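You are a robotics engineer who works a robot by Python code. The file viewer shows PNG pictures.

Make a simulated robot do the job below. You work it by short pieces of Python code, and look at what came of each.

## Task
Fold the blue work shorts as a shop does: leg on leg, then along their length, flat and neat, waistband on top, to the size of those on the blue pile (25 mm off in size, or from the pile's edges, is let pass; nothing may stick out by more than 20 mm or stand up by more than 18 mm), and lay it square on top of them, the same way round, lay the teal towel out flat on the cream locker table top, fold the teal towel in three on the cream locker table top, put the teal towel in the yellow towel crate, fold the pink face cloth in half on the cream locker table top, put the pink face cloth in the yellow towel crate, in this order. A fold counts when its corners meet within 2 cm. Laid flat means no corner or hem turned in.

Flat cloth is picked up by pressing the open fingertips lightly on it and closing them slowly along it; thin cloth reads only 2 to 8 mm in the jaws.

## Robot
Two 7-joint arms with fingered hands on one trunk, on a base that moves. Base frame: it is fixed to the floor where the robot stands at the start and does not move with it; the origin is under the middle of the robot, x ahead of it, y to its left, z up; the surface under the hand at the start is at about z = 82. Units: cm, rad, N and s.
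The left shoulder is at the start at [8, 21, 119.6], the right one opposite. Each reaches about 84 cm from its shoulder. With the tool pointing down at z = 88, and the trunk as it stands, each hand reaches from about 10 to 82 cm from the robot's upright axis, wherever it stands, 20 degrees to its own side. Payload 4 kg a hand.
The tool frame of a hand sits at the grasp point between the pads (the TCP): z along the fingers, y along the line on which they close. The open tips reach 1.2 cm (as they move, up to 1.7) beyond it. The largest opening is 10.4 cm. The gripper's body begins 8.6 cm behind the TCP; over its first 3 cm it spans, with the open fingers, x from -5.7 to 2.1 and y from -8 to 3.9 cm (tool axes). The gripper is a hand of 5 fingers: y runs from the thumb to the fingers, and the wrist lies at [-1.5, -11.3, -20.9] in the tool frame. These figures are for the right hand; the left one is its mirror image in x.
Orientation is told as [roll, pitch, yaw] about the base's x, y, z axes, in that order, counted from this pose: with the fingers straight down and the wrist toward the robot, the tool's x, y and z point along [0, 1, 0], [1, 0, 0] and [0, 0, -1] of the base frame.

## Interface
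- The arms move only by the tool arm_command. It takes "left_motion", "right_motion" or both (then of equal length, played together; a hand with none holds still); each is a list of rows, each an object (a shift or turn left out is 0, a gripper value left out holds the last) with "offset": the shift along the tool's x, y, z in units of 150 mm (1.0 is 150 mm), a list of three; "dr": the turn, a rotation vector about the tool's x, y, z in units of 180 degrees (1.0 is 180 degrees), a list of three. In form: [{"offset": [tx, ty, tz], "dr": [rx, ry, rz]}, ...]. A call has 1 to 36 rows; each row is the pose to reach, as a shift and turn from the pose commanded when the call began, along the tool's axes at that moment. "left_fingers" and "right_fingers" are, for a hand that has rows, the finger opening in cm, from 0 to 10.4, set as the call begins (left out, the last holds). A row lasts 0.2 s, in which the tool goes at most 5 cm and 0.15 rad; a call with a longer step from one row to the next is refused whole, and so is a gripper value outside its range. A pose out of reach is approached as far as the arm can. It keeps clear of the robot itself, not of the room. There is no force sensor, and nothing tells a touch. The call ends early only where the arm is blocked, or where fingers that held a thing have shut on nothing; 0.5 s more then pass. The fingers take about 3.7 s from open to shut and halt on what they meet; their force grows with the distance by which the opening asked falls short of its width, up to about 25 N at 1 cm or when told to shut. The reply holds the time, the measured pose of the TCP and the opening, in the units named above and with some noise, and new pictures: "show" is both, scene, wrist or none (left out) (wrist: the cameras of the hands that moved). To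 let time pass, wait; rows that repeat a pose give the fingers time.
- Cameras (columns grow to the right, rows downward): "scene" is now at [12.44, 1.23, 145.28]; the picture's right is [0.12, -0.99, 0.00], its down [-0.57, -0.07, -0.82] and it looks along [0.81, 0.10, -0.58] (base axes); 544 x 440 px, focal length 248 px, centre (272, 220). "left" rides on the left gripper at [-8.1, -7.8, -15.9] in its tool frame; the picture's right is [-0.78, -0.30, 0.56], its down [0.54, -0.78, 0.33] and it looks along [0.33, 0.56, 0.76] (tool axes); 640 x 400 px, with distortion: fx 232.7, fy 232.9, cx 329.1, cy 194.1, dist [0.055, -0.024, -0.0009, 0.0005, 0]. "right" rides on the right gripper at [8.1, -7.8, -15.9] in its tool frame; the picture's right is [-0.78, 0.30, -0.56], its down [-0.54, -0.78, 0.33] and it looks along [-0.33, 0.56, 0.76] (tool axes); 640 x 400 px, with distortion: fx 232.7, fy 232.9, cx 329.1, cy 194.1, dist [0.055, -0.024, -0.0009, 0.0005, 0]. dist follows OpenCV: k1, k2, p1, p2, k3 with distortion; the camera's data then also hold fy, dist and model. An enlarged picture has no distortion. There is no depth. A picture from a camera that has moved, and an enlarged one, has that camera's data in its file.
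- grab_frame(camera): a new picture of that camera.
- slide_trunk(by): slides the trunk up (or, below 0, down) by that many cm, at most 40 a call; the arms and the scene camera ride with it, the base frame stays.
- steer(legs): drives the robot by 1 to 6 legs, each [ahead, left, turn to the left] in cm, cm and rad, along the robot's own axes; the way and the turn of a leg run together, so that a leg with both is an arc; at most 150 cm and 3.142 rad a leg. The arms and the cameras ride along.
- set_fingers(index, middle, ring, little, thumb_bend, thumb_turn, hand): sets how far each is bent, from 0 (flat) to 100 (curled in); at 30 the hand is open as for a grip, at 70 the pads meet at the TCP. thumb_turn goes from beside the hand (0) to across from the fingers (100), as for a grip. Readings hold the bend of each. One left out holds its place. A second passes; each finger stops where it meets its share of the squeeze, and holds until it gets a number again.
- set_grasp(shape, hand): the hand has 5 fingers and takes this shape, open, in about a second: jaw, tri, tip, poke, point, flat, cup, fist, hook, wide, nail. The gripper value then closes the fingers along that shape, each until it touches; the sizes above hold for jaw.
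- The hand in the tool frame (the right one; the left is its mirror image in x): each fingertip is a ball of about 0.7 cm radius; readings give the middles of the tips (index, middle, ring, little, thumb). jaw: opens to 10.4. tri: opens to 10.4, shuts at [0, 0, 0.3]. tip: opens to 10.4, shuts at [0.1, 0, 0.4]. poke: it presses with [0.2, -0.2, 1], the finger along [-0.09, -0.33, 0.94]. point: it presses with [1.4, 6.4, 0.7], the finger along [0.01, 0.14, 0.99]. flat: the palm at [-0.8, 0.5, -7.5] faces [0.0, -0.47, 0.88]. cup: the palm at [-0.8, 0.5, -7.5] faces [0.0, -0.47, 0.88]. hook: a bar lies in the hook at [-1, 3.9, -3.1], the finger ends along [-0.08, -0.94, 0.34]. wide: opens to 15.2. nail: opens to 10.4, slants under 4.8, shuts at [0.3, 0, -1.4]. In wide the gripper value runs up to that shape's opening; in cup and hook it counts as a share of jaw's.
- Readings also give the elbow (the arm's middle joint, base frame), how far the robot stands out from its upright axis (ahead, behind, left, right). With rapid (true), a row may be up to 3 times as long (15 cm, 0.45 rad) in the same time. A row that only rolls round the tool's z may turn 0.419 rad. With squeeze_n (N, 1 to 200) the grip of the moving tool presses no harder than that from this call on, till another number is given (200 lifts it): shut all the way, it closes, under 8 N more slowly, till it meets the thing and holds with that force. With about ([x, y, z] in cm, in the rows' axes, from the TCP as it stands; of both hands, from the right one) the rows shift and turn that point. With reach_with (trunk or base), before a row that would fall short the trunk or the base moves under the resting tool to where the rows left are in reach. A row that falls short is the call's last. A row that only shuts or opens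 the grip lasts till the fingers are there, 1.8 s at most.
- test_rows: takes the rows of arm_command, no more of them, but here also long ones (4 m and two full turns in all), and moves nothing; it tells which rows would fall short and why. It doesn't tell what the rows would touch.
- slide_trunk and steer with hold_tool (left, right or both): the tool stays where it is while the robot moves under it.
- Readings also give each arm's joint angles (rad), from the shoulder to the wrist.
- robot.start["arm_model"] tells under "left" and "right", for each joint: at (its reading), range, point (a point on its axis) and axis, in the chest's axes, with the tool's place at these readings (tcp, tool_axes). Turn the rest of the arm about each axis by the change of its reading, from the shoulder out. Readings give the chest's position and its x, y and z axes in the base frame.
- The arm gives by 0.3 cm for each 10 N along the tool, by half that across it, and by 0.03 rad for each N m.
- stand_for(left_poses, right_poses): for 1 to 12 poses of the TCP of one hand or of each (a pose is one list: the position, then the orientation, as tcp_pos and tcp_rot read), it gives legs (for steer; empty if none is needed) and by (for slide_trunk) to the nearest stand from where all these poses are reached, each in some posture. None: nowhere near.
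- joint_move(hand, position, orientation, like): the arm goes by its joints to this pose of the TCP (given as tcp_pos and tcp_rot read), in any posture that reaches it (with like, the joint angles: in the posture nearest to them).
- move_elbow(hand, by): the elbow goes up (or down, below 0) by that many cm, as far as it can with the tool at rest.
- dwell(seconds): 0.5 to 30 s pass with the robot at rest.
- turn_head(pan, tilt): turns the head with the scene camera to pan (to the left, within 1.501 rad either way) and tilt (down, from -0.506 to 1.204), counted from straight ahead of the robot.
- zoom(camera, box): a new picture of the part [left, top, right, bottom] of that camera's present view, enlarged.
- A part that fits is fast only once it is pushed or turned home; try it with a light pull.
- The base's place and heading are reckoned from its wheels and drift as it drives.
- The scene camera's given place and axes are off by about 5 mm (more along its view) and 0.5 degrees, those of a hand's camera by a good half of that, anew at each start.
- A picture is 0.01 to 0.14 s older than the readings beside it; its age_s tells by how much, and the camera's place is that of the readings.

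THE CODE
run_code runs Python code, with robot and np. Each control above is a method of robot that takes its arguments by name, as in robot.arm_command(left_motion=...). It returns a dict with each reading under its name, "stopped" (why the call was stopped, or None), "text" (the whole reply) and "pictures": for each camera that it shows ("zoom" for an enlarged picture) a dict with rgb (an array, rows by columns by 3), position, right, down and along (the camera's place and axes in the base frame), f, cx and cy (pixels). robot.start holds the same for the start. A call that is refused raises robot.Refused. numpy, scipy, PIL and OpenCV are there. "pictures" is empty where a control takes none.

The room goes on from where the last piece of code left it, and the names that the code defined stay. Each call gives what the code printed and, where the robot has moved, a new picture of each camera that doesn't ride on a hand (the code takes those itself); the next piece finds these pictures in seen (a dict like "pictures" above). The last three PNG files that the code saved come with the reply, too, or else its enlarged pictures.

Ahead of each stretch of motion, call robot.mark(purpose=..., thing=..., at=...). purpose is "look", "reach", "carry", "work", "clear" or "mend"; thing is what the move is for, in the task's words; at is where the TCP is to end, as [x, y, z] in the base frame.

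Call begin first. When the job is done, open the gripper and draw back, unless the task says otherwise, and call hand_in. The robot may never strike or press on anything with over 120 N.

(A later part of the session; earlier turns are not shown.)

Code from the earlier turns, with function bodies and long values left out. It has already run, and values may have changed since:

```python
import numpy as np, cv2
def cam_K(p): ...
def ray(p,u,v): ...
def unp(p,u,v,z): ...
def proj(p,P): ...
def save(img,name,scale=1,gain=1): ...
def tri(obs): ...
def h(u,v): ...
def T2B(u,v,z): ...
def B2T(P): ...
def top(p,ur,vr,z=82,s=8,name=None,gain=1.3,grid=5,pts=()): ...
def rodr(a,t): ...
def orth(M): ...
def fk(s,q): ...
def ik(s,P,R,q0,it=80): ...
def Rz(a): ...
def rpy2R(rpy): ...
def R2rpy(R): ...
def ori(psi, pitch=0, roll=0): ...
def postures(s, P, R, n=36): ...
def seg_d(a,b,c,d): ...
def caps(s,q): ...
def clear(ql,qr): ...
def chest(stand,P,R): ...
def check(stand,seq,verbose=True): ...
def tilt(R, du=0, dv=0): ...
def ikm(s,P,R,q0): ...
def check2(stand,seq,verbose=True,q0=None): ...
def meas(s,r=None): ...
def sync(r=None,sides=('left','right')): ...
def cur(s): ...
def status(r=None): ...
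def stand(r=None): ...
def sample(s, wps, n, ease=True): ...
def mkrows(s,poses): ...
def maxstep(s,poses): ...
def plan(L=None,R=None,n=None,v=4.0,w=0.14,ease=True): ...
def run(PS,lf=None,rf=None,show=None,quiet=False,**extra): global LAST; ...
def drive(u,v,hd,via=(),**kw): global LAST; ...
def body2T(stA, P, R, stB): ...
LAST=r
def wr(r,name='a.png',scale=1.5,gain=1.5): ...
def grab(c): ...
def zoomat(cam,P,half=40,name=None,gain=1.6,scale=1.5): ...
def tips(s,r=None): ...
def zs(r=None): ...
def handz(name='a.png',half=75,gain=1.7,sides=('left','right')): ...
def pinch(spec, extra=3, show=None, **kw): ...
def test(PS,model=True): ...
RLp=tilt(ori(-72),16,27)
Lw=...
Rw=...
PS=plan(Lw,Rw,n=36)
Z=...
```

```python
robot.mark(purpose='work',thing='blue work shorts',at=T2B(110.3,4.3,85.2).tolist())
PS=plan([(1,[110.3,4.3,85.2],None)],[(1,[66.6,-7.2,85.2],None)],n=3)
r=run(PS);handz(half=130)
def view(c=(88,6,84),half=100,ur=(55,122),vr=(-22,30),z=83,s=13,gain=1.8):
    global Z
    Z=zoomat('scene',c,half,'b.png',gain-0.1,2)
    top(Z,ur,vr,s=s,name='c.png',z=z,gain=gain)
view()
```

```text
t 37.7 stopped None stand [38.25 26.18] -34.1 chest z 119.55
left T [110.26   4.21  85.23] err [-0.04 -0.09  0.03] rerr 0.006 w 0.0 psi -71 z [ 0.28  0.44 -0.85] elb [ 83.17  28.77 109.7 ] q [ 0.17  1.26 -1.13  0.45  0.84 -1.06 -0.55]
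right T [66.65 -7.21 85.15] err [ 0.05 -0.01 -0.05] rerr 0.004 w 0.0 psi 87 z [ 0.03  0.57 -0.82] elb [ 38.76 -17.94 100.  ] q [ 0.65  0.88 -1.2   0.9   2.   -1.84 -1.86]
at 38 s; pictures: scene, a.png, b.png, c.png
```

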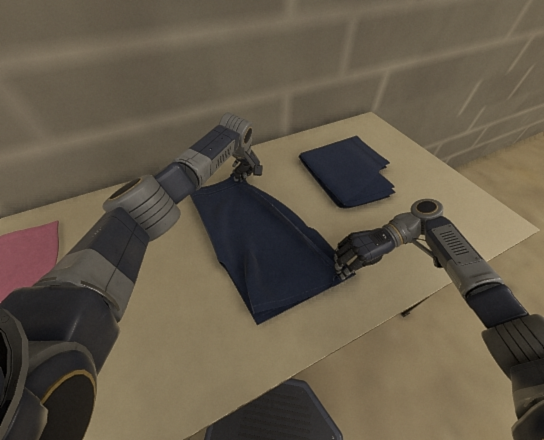

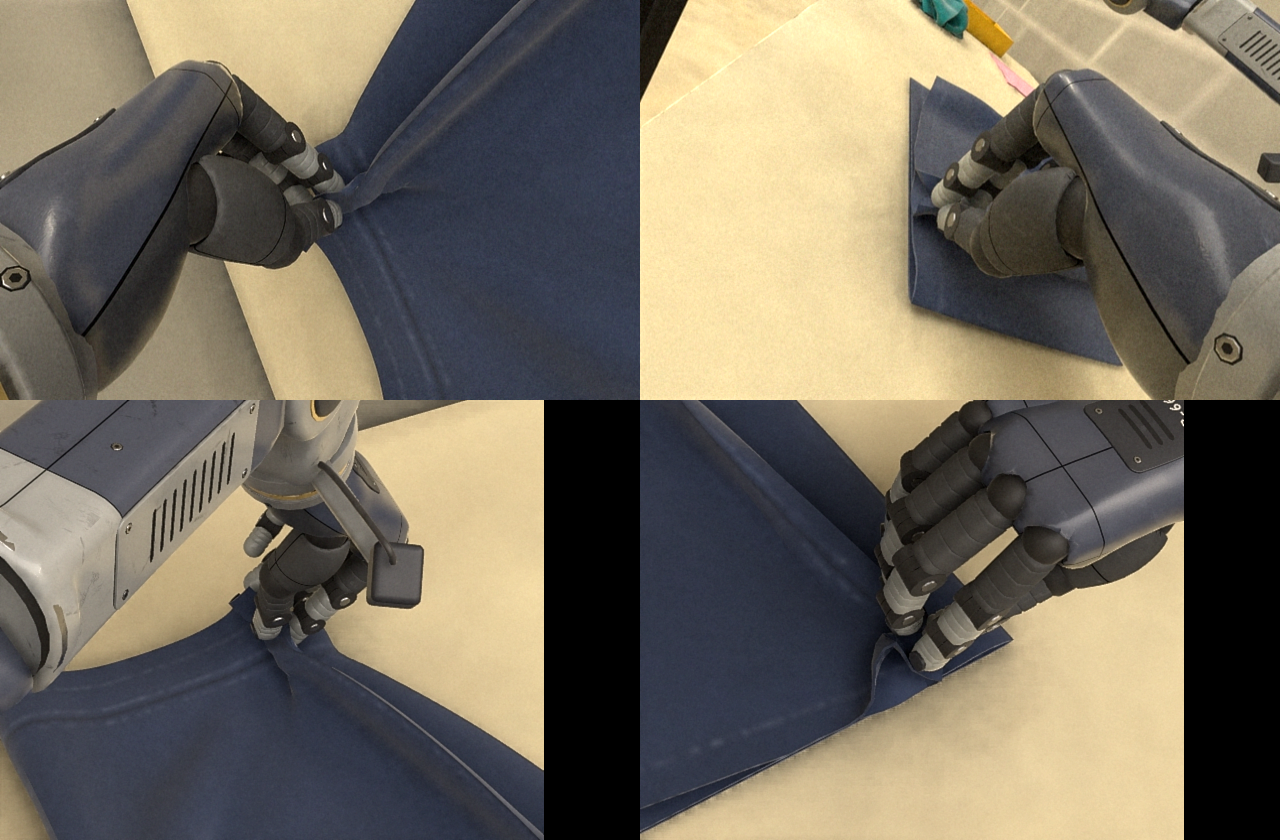

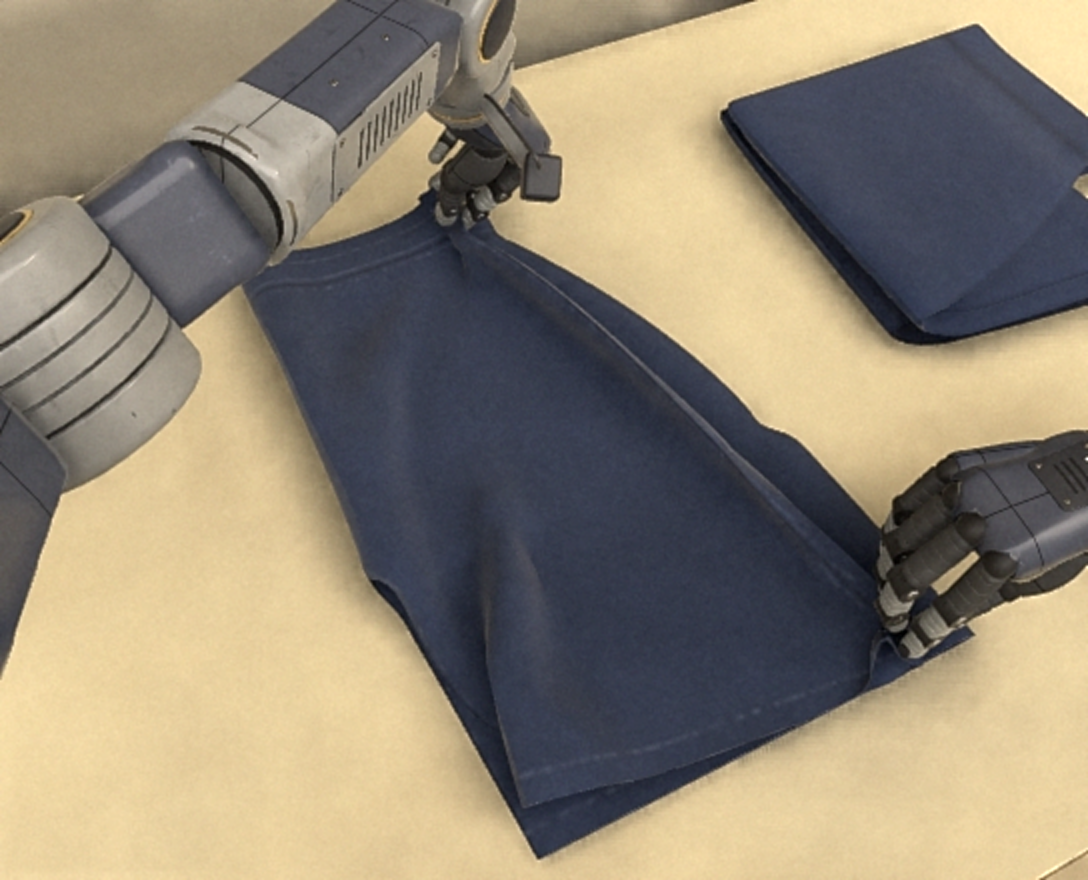

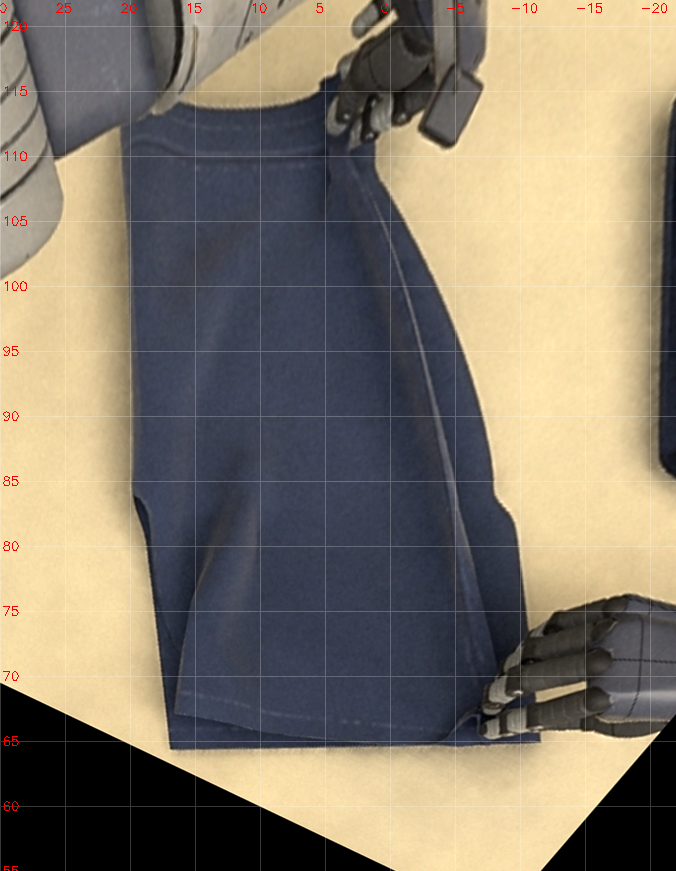

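```python
zoomat('scene',[75,15,84],45,'a.png',2.4,2);zoomat('right',[72,14,84],42,'b.png',2.0,2);zoomat('left',[82,12,84],60,'c.png',2.0,2);
```

```text
at 38 s; pictures: a.png, b.png, c.png
```

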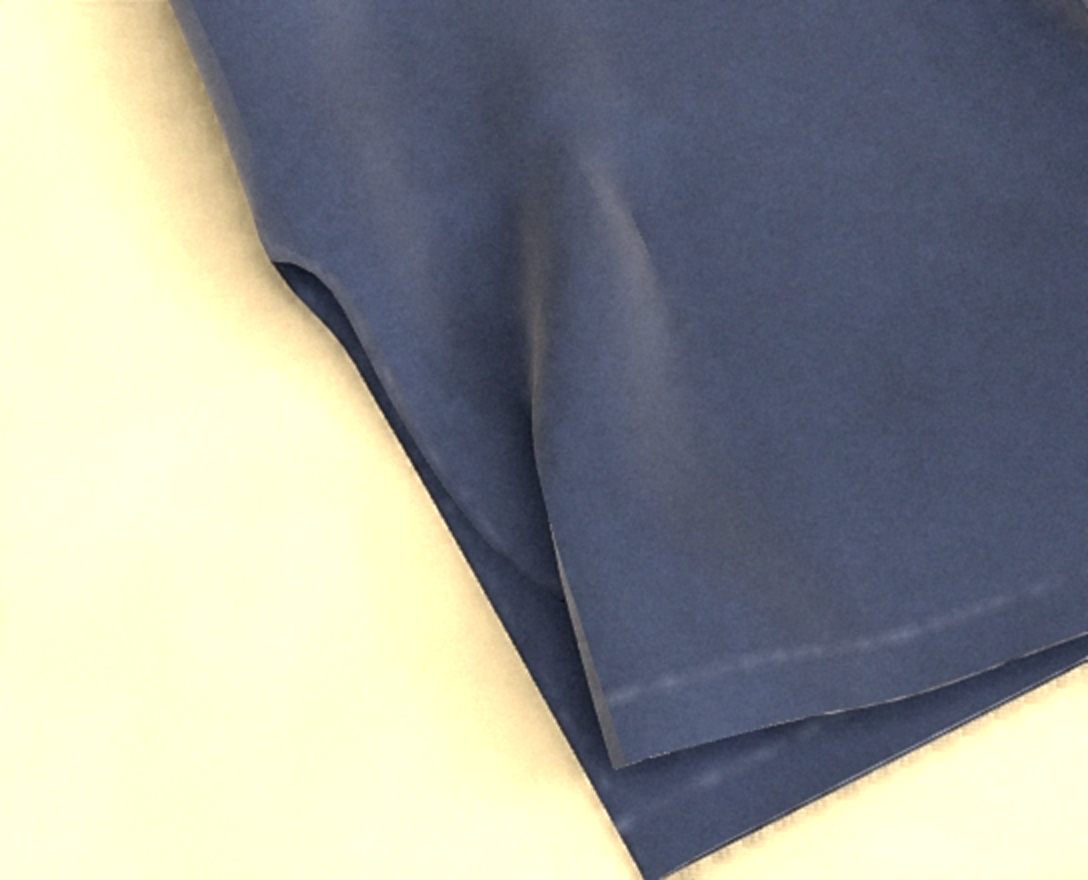

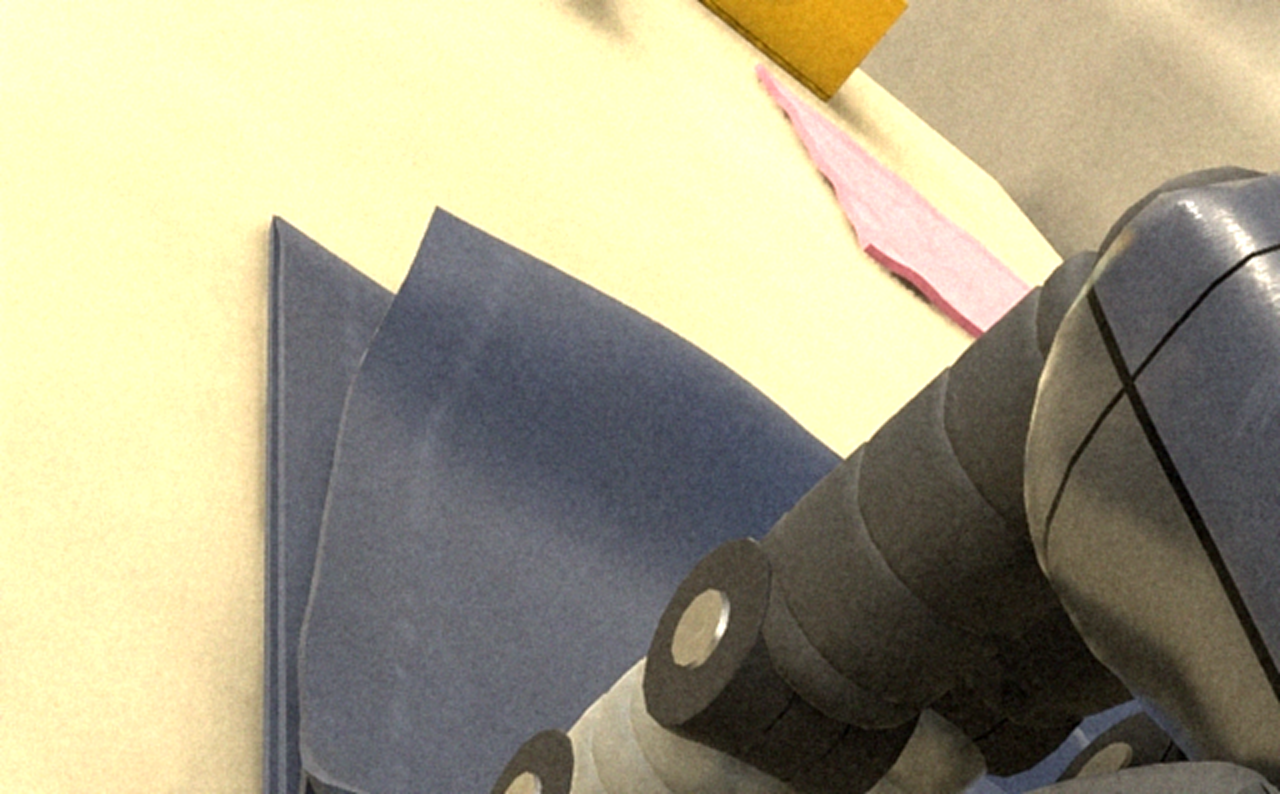

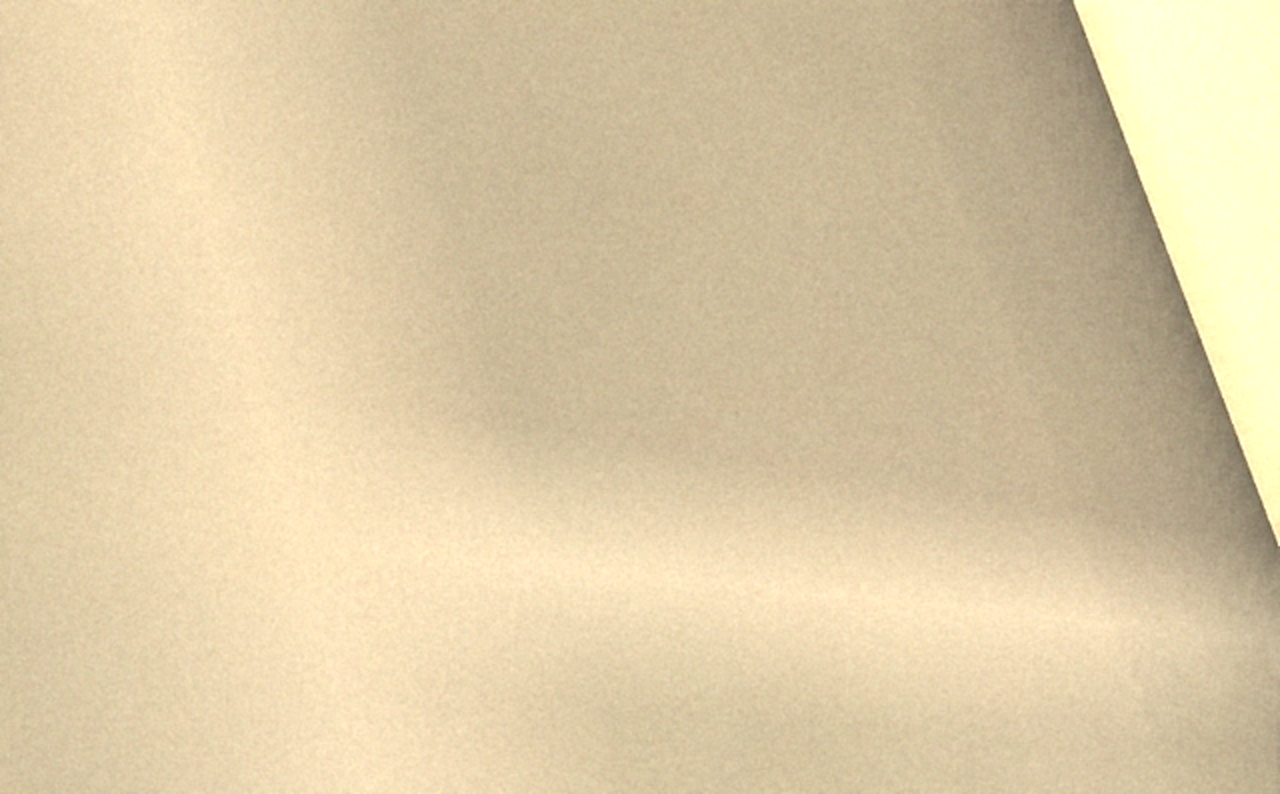

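```python
robot.mark(purpose='mend',thing='blue work shorts',at=T2B(66.6,2,101).tolist())
PS=plan(None,[(0.5,[66.6,-4.2,93.5],ori(87,28)),(1,[66.8,1.5,100.5],ori(87,22))],v=3.5)
if test(PS):
    r=run(PS);view();zoomat('right',[72,14,86],80,'a.png',2.0,1.5)
```

```text
n [7] [array([3.36, 0.04])] every row is in reach
model err 0.0 0.0 min clr 20.3 at 6
t 39.4 stopped None stand [38.25 26.18] -34.1 chest z 119.66
left T [110.24   4.17  85.31] err [-0.06 -0.13  0.11] rerr 0.006 w 0.0 psi -71 z [ 0.28  0.44 -0.86] elb [ 83.17  28.77 109.8 ] q [ 0.16  1.26 -1.12  0.45  0.84 -1.06 -0.55]
right T [ 66.87   1.44 100.37] err [ 0.07 -0.06 -0.13] rerr 0.004 w 0.0 psi 87 z [ 0.02  0.37 -0.93] elb [ 39.52 -20.96 104.5 ] q [ 0.66  1.07 -1.16  1.55  2.03 -1.63 -1.2 ]
at 40 s; pictures: scene, b.png, c.png, a.png
```

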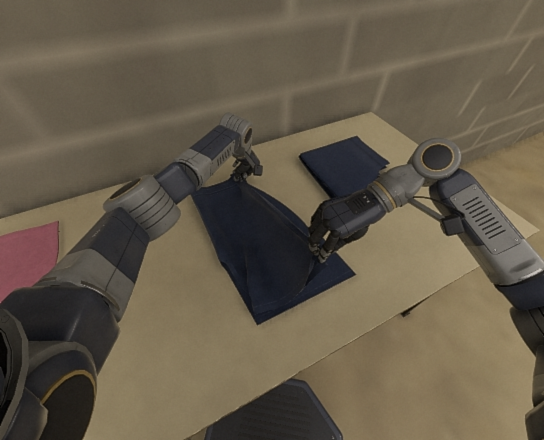

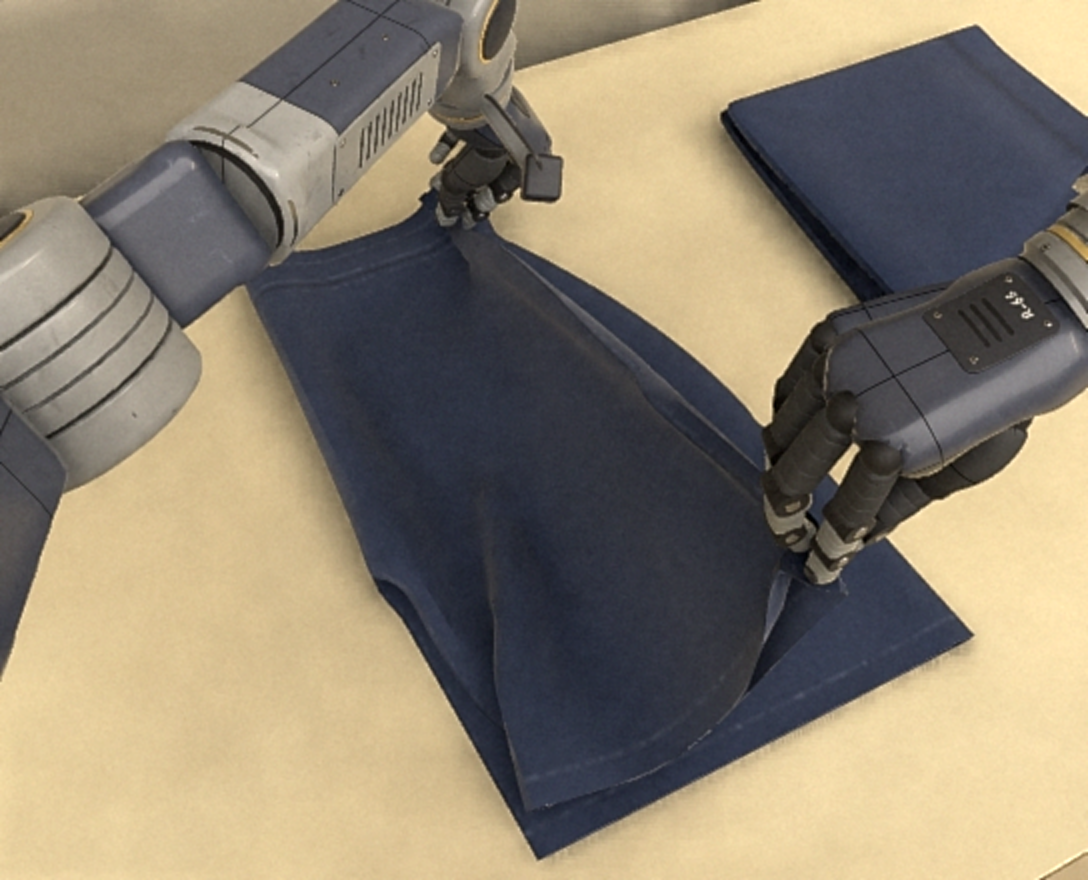

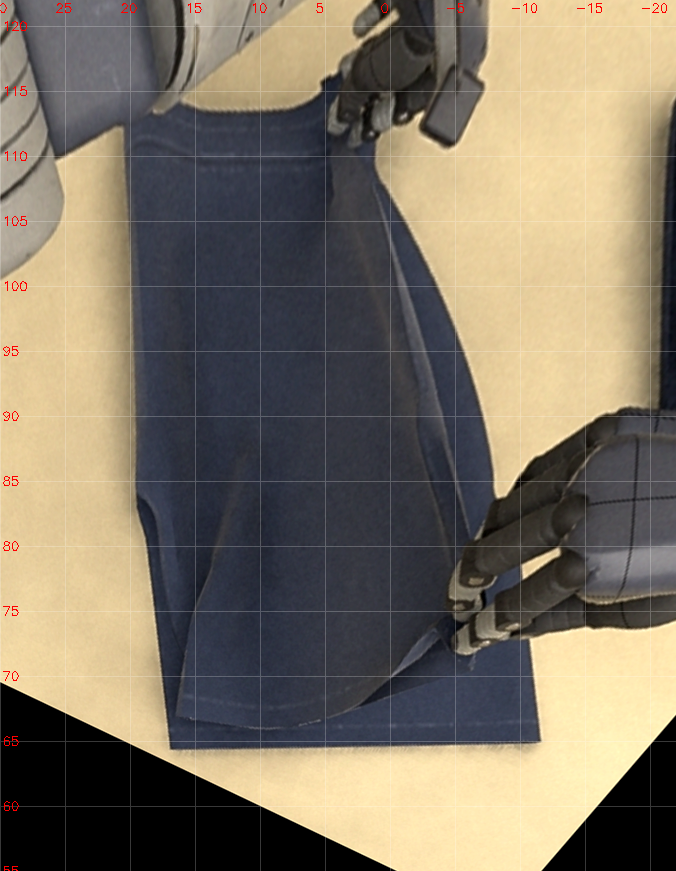

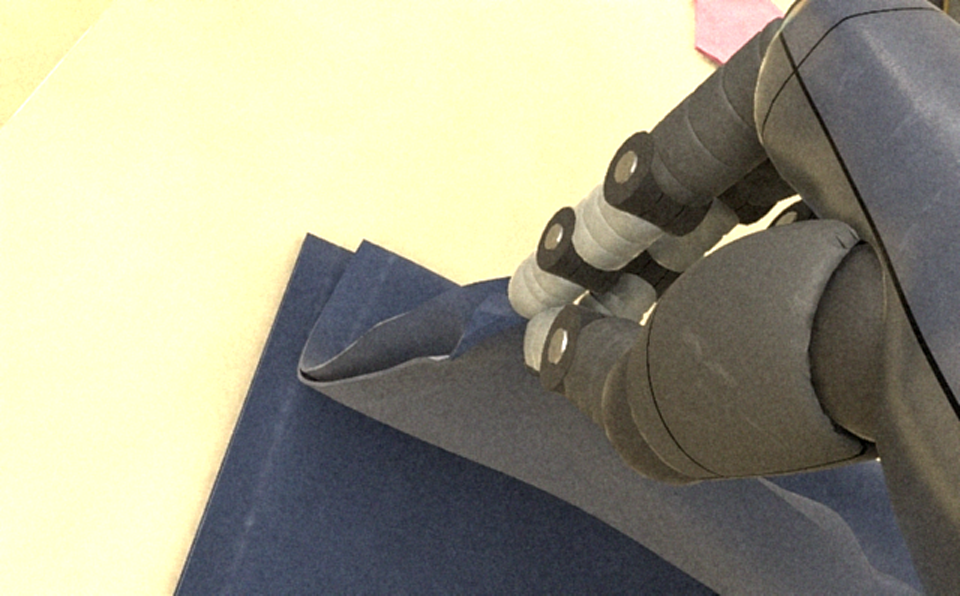

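```python
PS=plan([(0.5,[110.3,10,93.5],tilt(ori(-72),8,12)),(1,[110.3,19,98.2],ori(-72))],[(0.5,[66.8,9,106],ori(87,14)),(1,[67,18,109.3],ori(87,8))],v=3)
robot.mark(purpose='mend',thing='blue work shorts',at=T2B(67,18,109.3).tolist())
if test(PS):
    r=run(PS);view(half=120);zoomat('right',[72,17,90],110,'a.png',2.0,1.5)
```

```text
n [9, 9] [array([2.87, 0.09]), array([2.8 , 0.04])] every row is in reach
model err 0.0 0.0 min clr 14.5 at 8
t 42.2 stopped None stand [38.25 26.18] -34.1 chest z 119.7
left T [110.33  18.99  98.24] err [ 0.03 -0.01  0.04] rerr 0.005 w 0.0 psi -72 z [ 0.  0. -1.] elb [ 83.88  44.94 108.49] q [ 0.76  1.23 -0.81  0.93  1.24 -1.41 -0.72]
right T [ 67.04  17.93 109.26] err [ 0.04 -0.07 -0.04] rerr 0.002 w 0.0 psi 87 z [ 0.01  0.14 -0.99] elb [ 52.44 -18.48 115.1 ] q [ 0.21  1.45 -1.12  1.75  1.94 -1.37 -0.56]
at 44 s; pictures: scene, b.png, c.png, a.png
```

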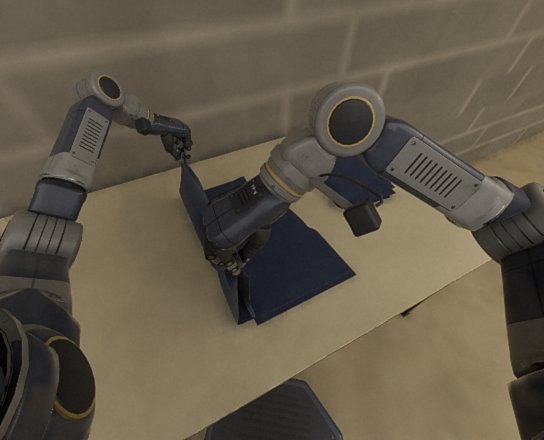

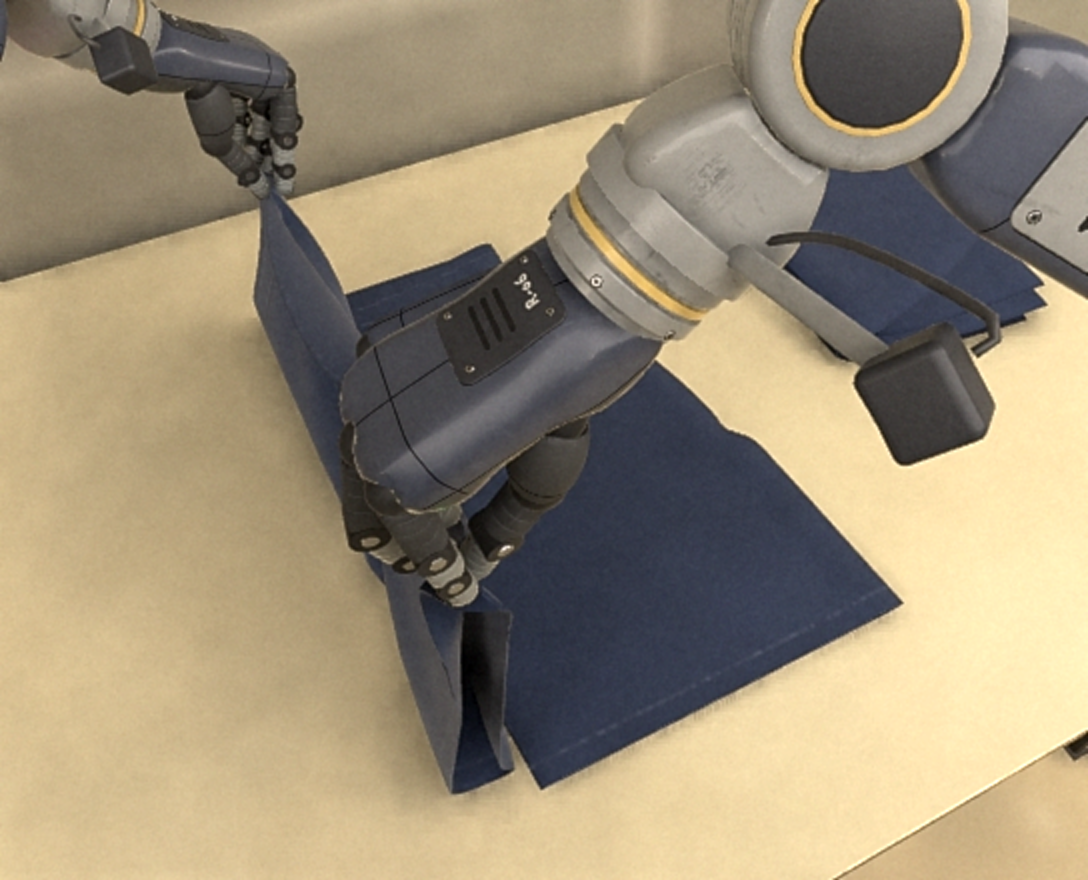

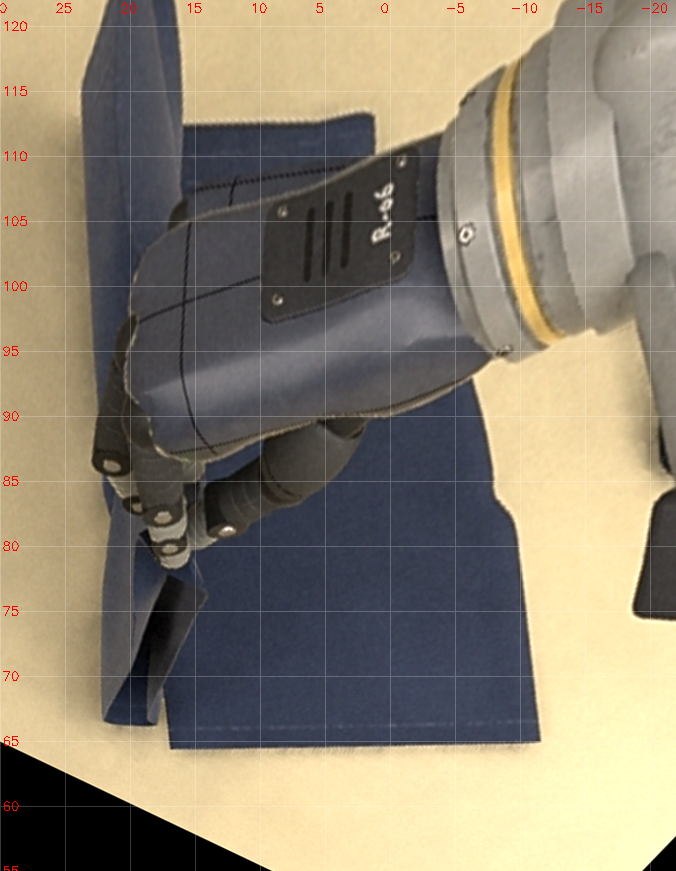

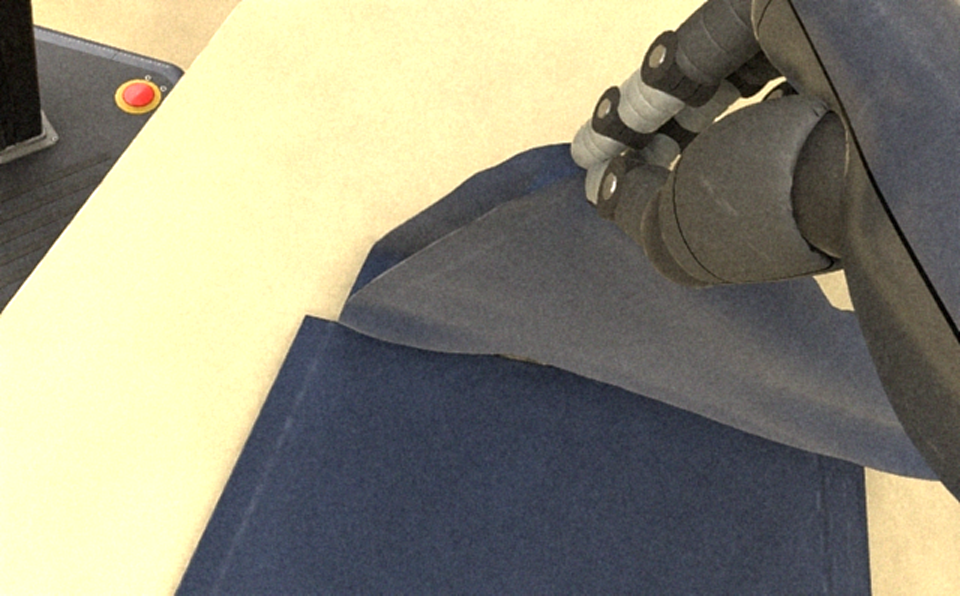

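```python
PS=plan([(0.36,[110.3,12.5,93.5],tilt(ori(-72),4,8)),(0.7,[110.3,7.5,88.8],tilt(ori(-72),10,18)),(1,[110.3,4.5,85.2],RLp)],
        [(0.36,[66.8,8,103.5],ori(87,15)),(0.7,[66.7,-1.5,94.5],ori(87,26)),(1,[66.7,-7.2,85.2],ori(87,35))],v=3.3)
robot.mark(purpose='work',thing='blue work shorts',at=T2B(66.7,-7.2,85.2).tolist())
if test(PS):
    r=run(PS);handz(half=110);view()
```

```text
n [17, 17] [array([1.69, 0.05]), array([3.21, 0.05])] every row is in reach
model err 0.0 0.0 min clr 15.2 at 0
t 48.4 stopped None stand [38.25 26.18] -34.1 chest z 119.65
left T [110.22   4.41  85.22] err [-0.08 -0.09  0.02] rerr 0.005 w 0.0 psi -71 z [ 0.27  0.44 -0.86] elb [ 83.2   28.99 109.8 ] q [ 0.17  1.26 -1.13  0.45  0.84 -1.06 -0.56]
right T [66.68 -7.23 85.05] err [-0.02 -0.03 -0.15] rerr 0.005 w 0.0 psi 87 z [ 0.03  0.57 -0.82] elb [ 38.89 -18.   100.1 ] q [ 0.64  0.89 -1.21  0.89  2.01 -1.84 -1.87]
at 48 s; pictures: scene, a.png, b.png, c.png
```

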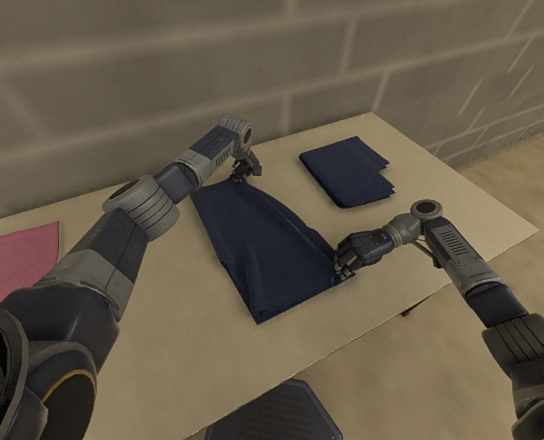

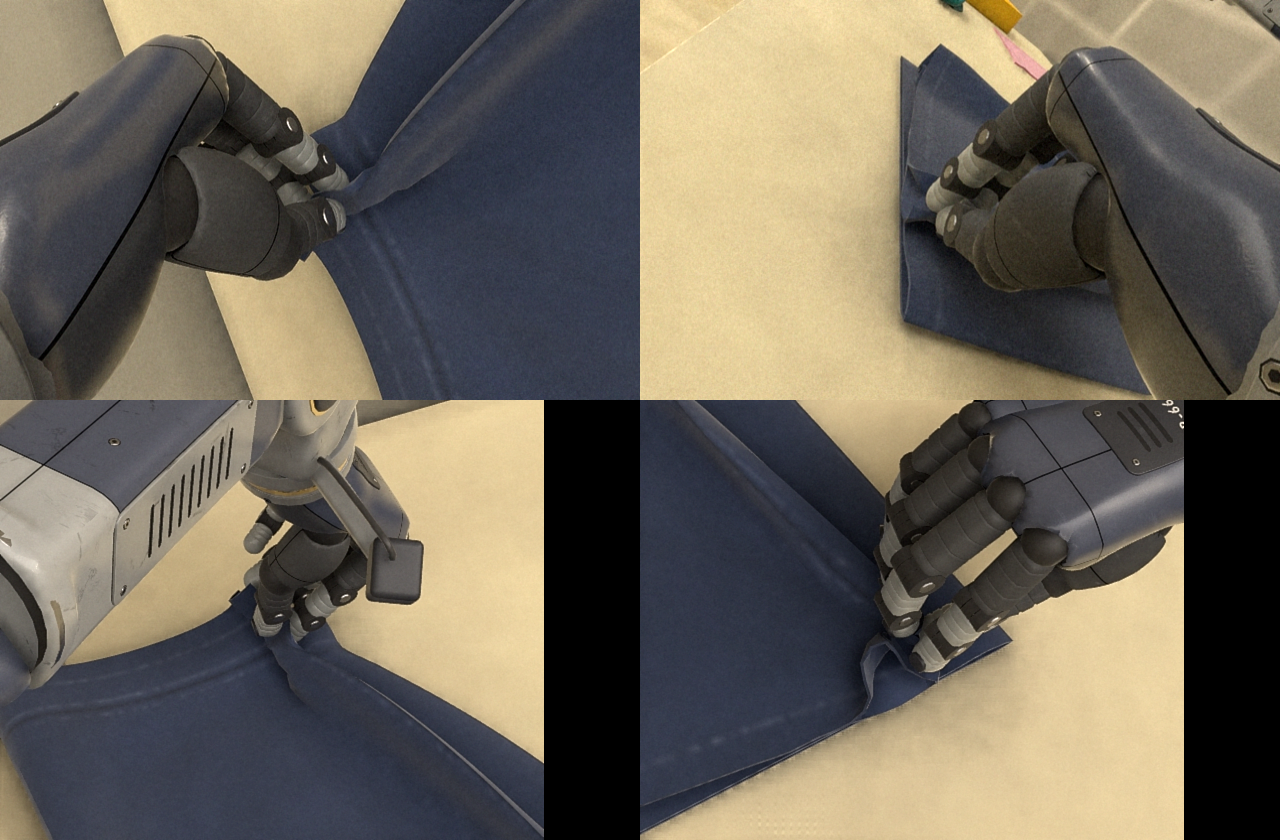

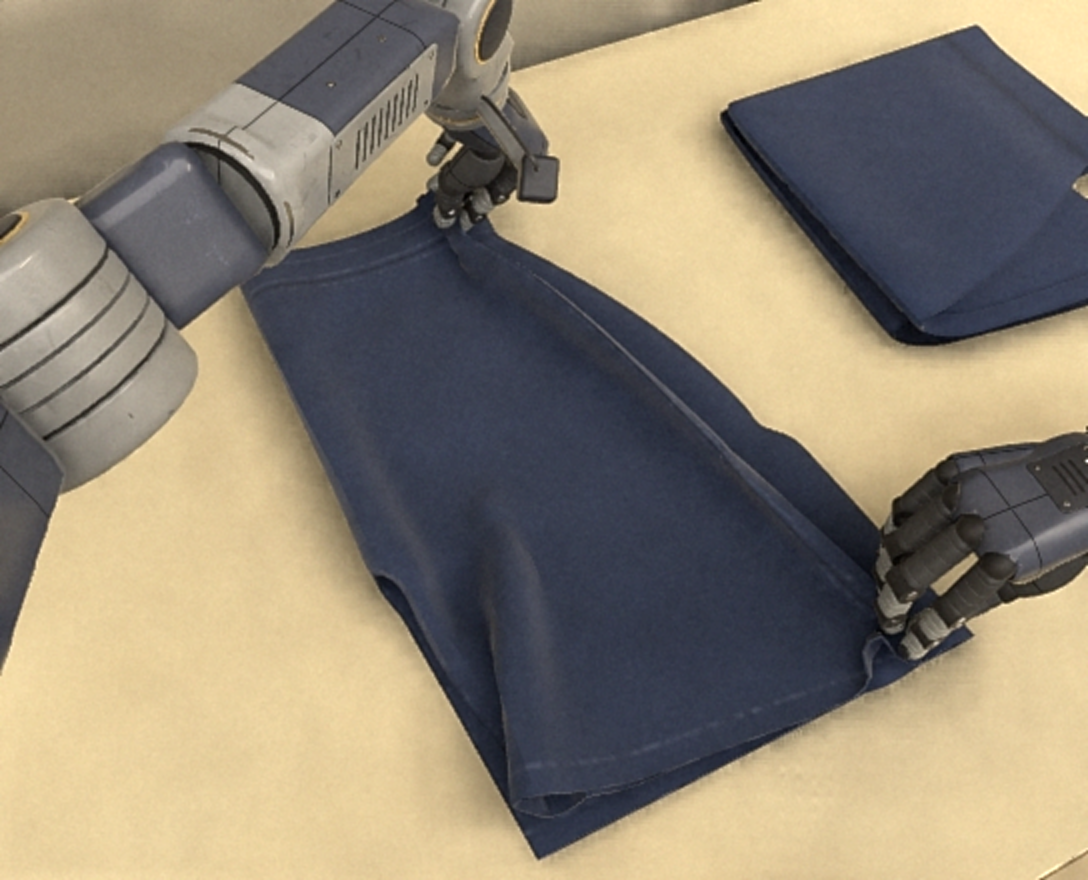

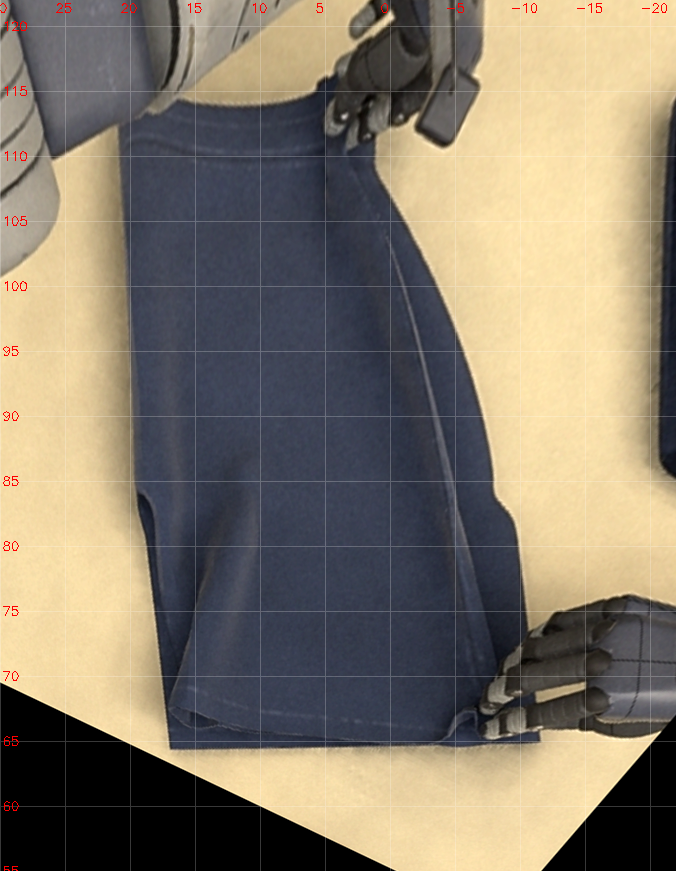

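```python
robot.mark(purpose='clear',thing='blue work shorts',at=T2B(66.7,-14,90).tolist())
PS=plan([(1,[110.3,4.2,85.2],tilt(ori(-72),12,18))],[(1,[66.7,-7.6,85.2],ori(87,26))],n=6)
r=run(PS,lf=3.2,rf=3.2);handz(half=90);view()
```

```text
t 50.7 stopped None stand [38.25 26.18] -34.1 chest z 119.57
left T [110.26   4.2   85.21] err [-0.04  0.    0.01] rerr 0.001 w 3.33 psi -72 z [ 0.21  0.3  -0.93] elb [ 83.53  31.34 108.5 ] q [ 0.26  1.23 -1.04  0.52  0.92 -1.02 -0.59]
right T [66.73 -7.54 85.14] err [ 0.03  0.06 -0.06] rerr 0.006 w 3.47 psi 87 z [ 0.02  0.44 -0.9 ] elb [ 37.96 -18.96 101.  ] q [ 0.69  0.92 -1.27  1.03  1.94 -1.75 -1.79]
at 51 s; pictures: scene, a.png, b.png, c.png
```

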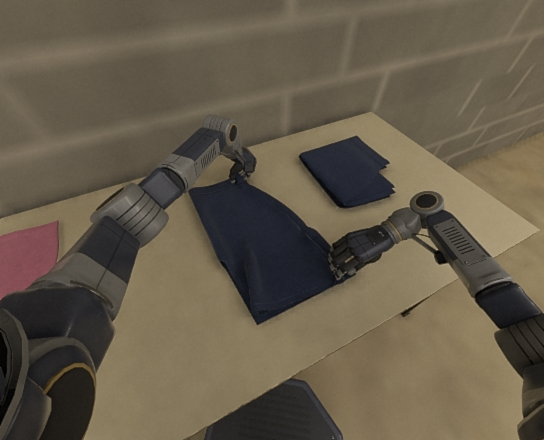

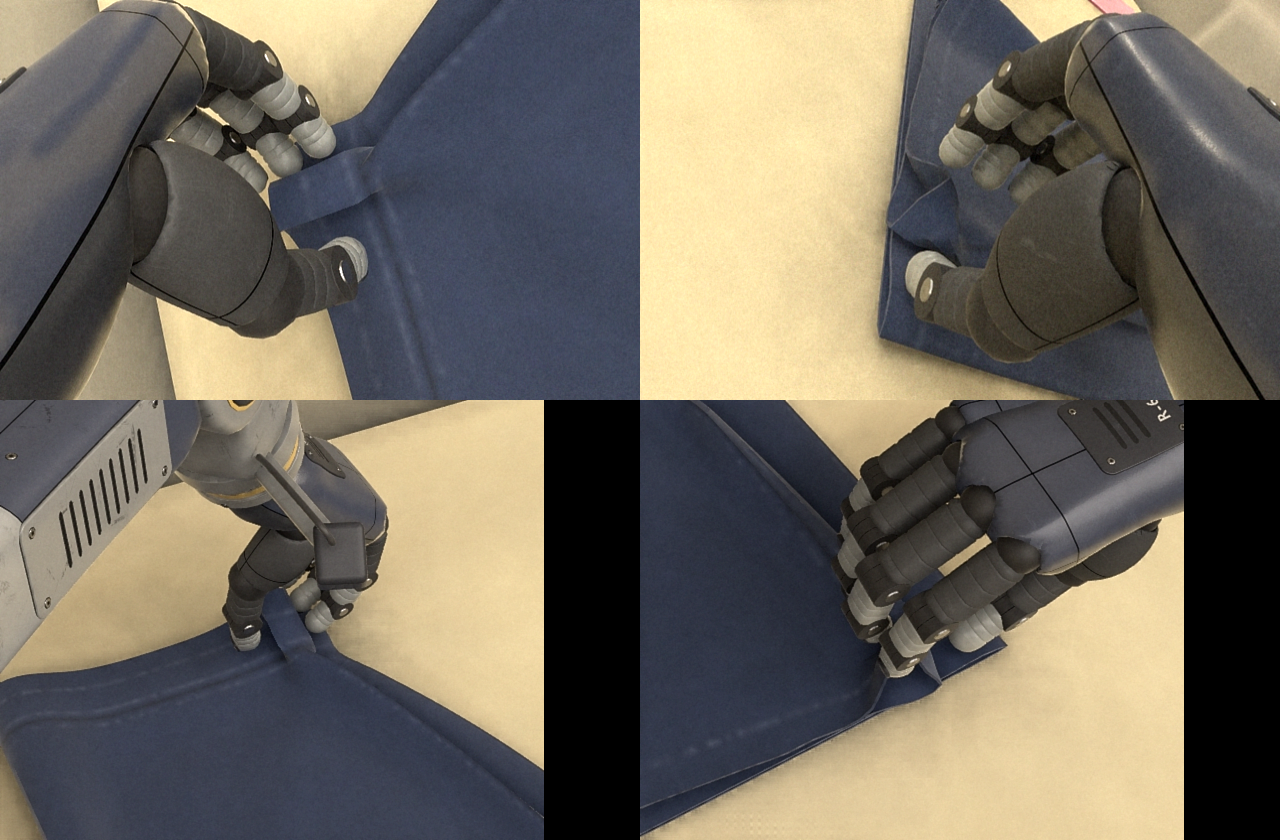

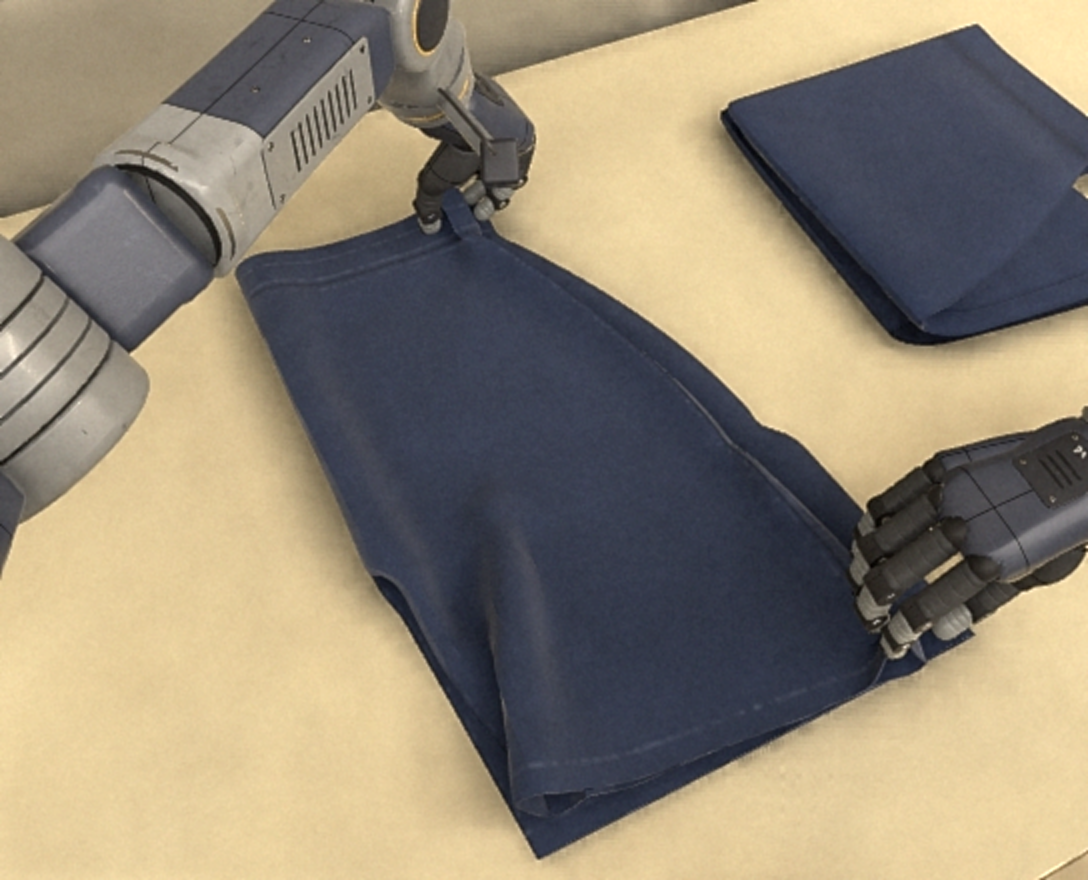

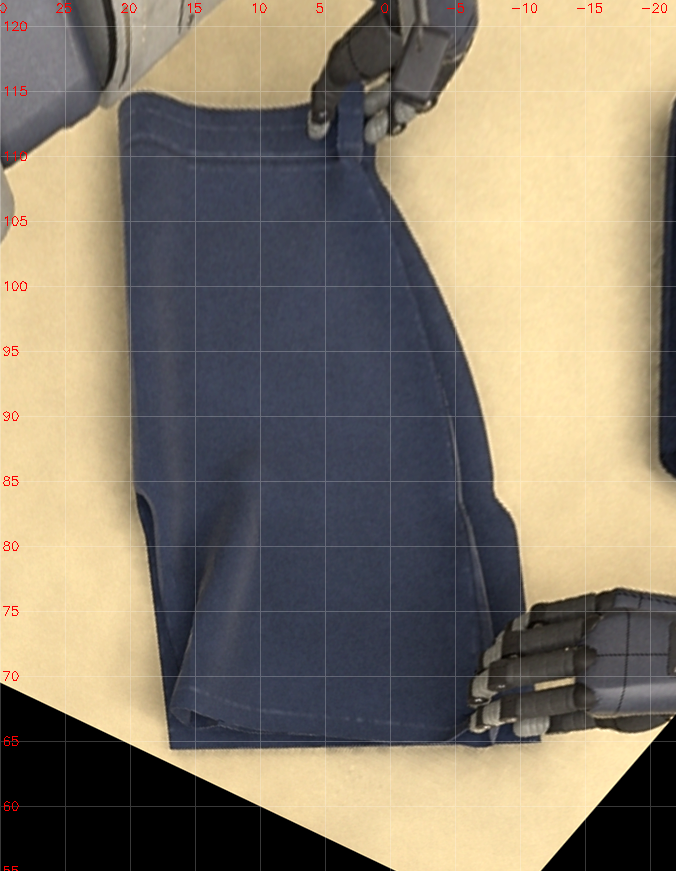

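```python
robot.mark(purpose='work',thing='blue work shorts',at=T2B(66.7,-12,84.2).tolist())
PS=plan([(0.55,[111.3,3.6,84.6],ori(-72,8)),(1,[111.3,0.3,84.6],None)],[(0.55,[66.7,-7.4,84.2],ori(87,2)),(1,[66.7,-11.0,84.2],None)],v=1.2,w=0.12)
if test(PS):
    r=run(PS);zs();handz(half=90);view()
```

```text
n [10, 10] [array([0.92, 0.12]), array([1.06, 0.1 ])] every row is in reach
model err 0.0 0.0 min clr 27.3 at 0
t 53.2 stopped None stand [38.25 26.18] -34.1 chest z 119.68
left T [111.33   0.26  84.57] err [ 0.03 -0.04 -0.03] rerr 0.003 w 3.33 psi -72 z [ 0.04 -0.13 -0.99] elb [ 82.79  30.12 107.7 ] q [ 0.22  1.21 -0.69  0.23  1.32 -0.87 -1.04]
right T [ 66.71 -10.99  84.21] err [0.01 0.01 0.01] rerr 0.008 w 3.38 psi 87 z [ 0.    0.04 -1.  ] elb [ 37.37 -20.87 103.6 ] q [ 0.73  1.02 -1.37  1.26  1.67 -1.62 -1.63]
left cmd 84.6 dz -0.03 tip z [84.53 84.51 85.   86.11 83.91] w 3.33 [58.0, 58.0, 58.0, 58.0, 57.0, 100.0]
right cmd 84.2 dz 0.01 tip z [83.98 83.92 84.32 85.57 83.81] w 3.38 [58.0, 58.0, 58.0, 58.0, 57.0, 100.0]
at 53 s; pictures: scene, a.png, b.png, c.png
```

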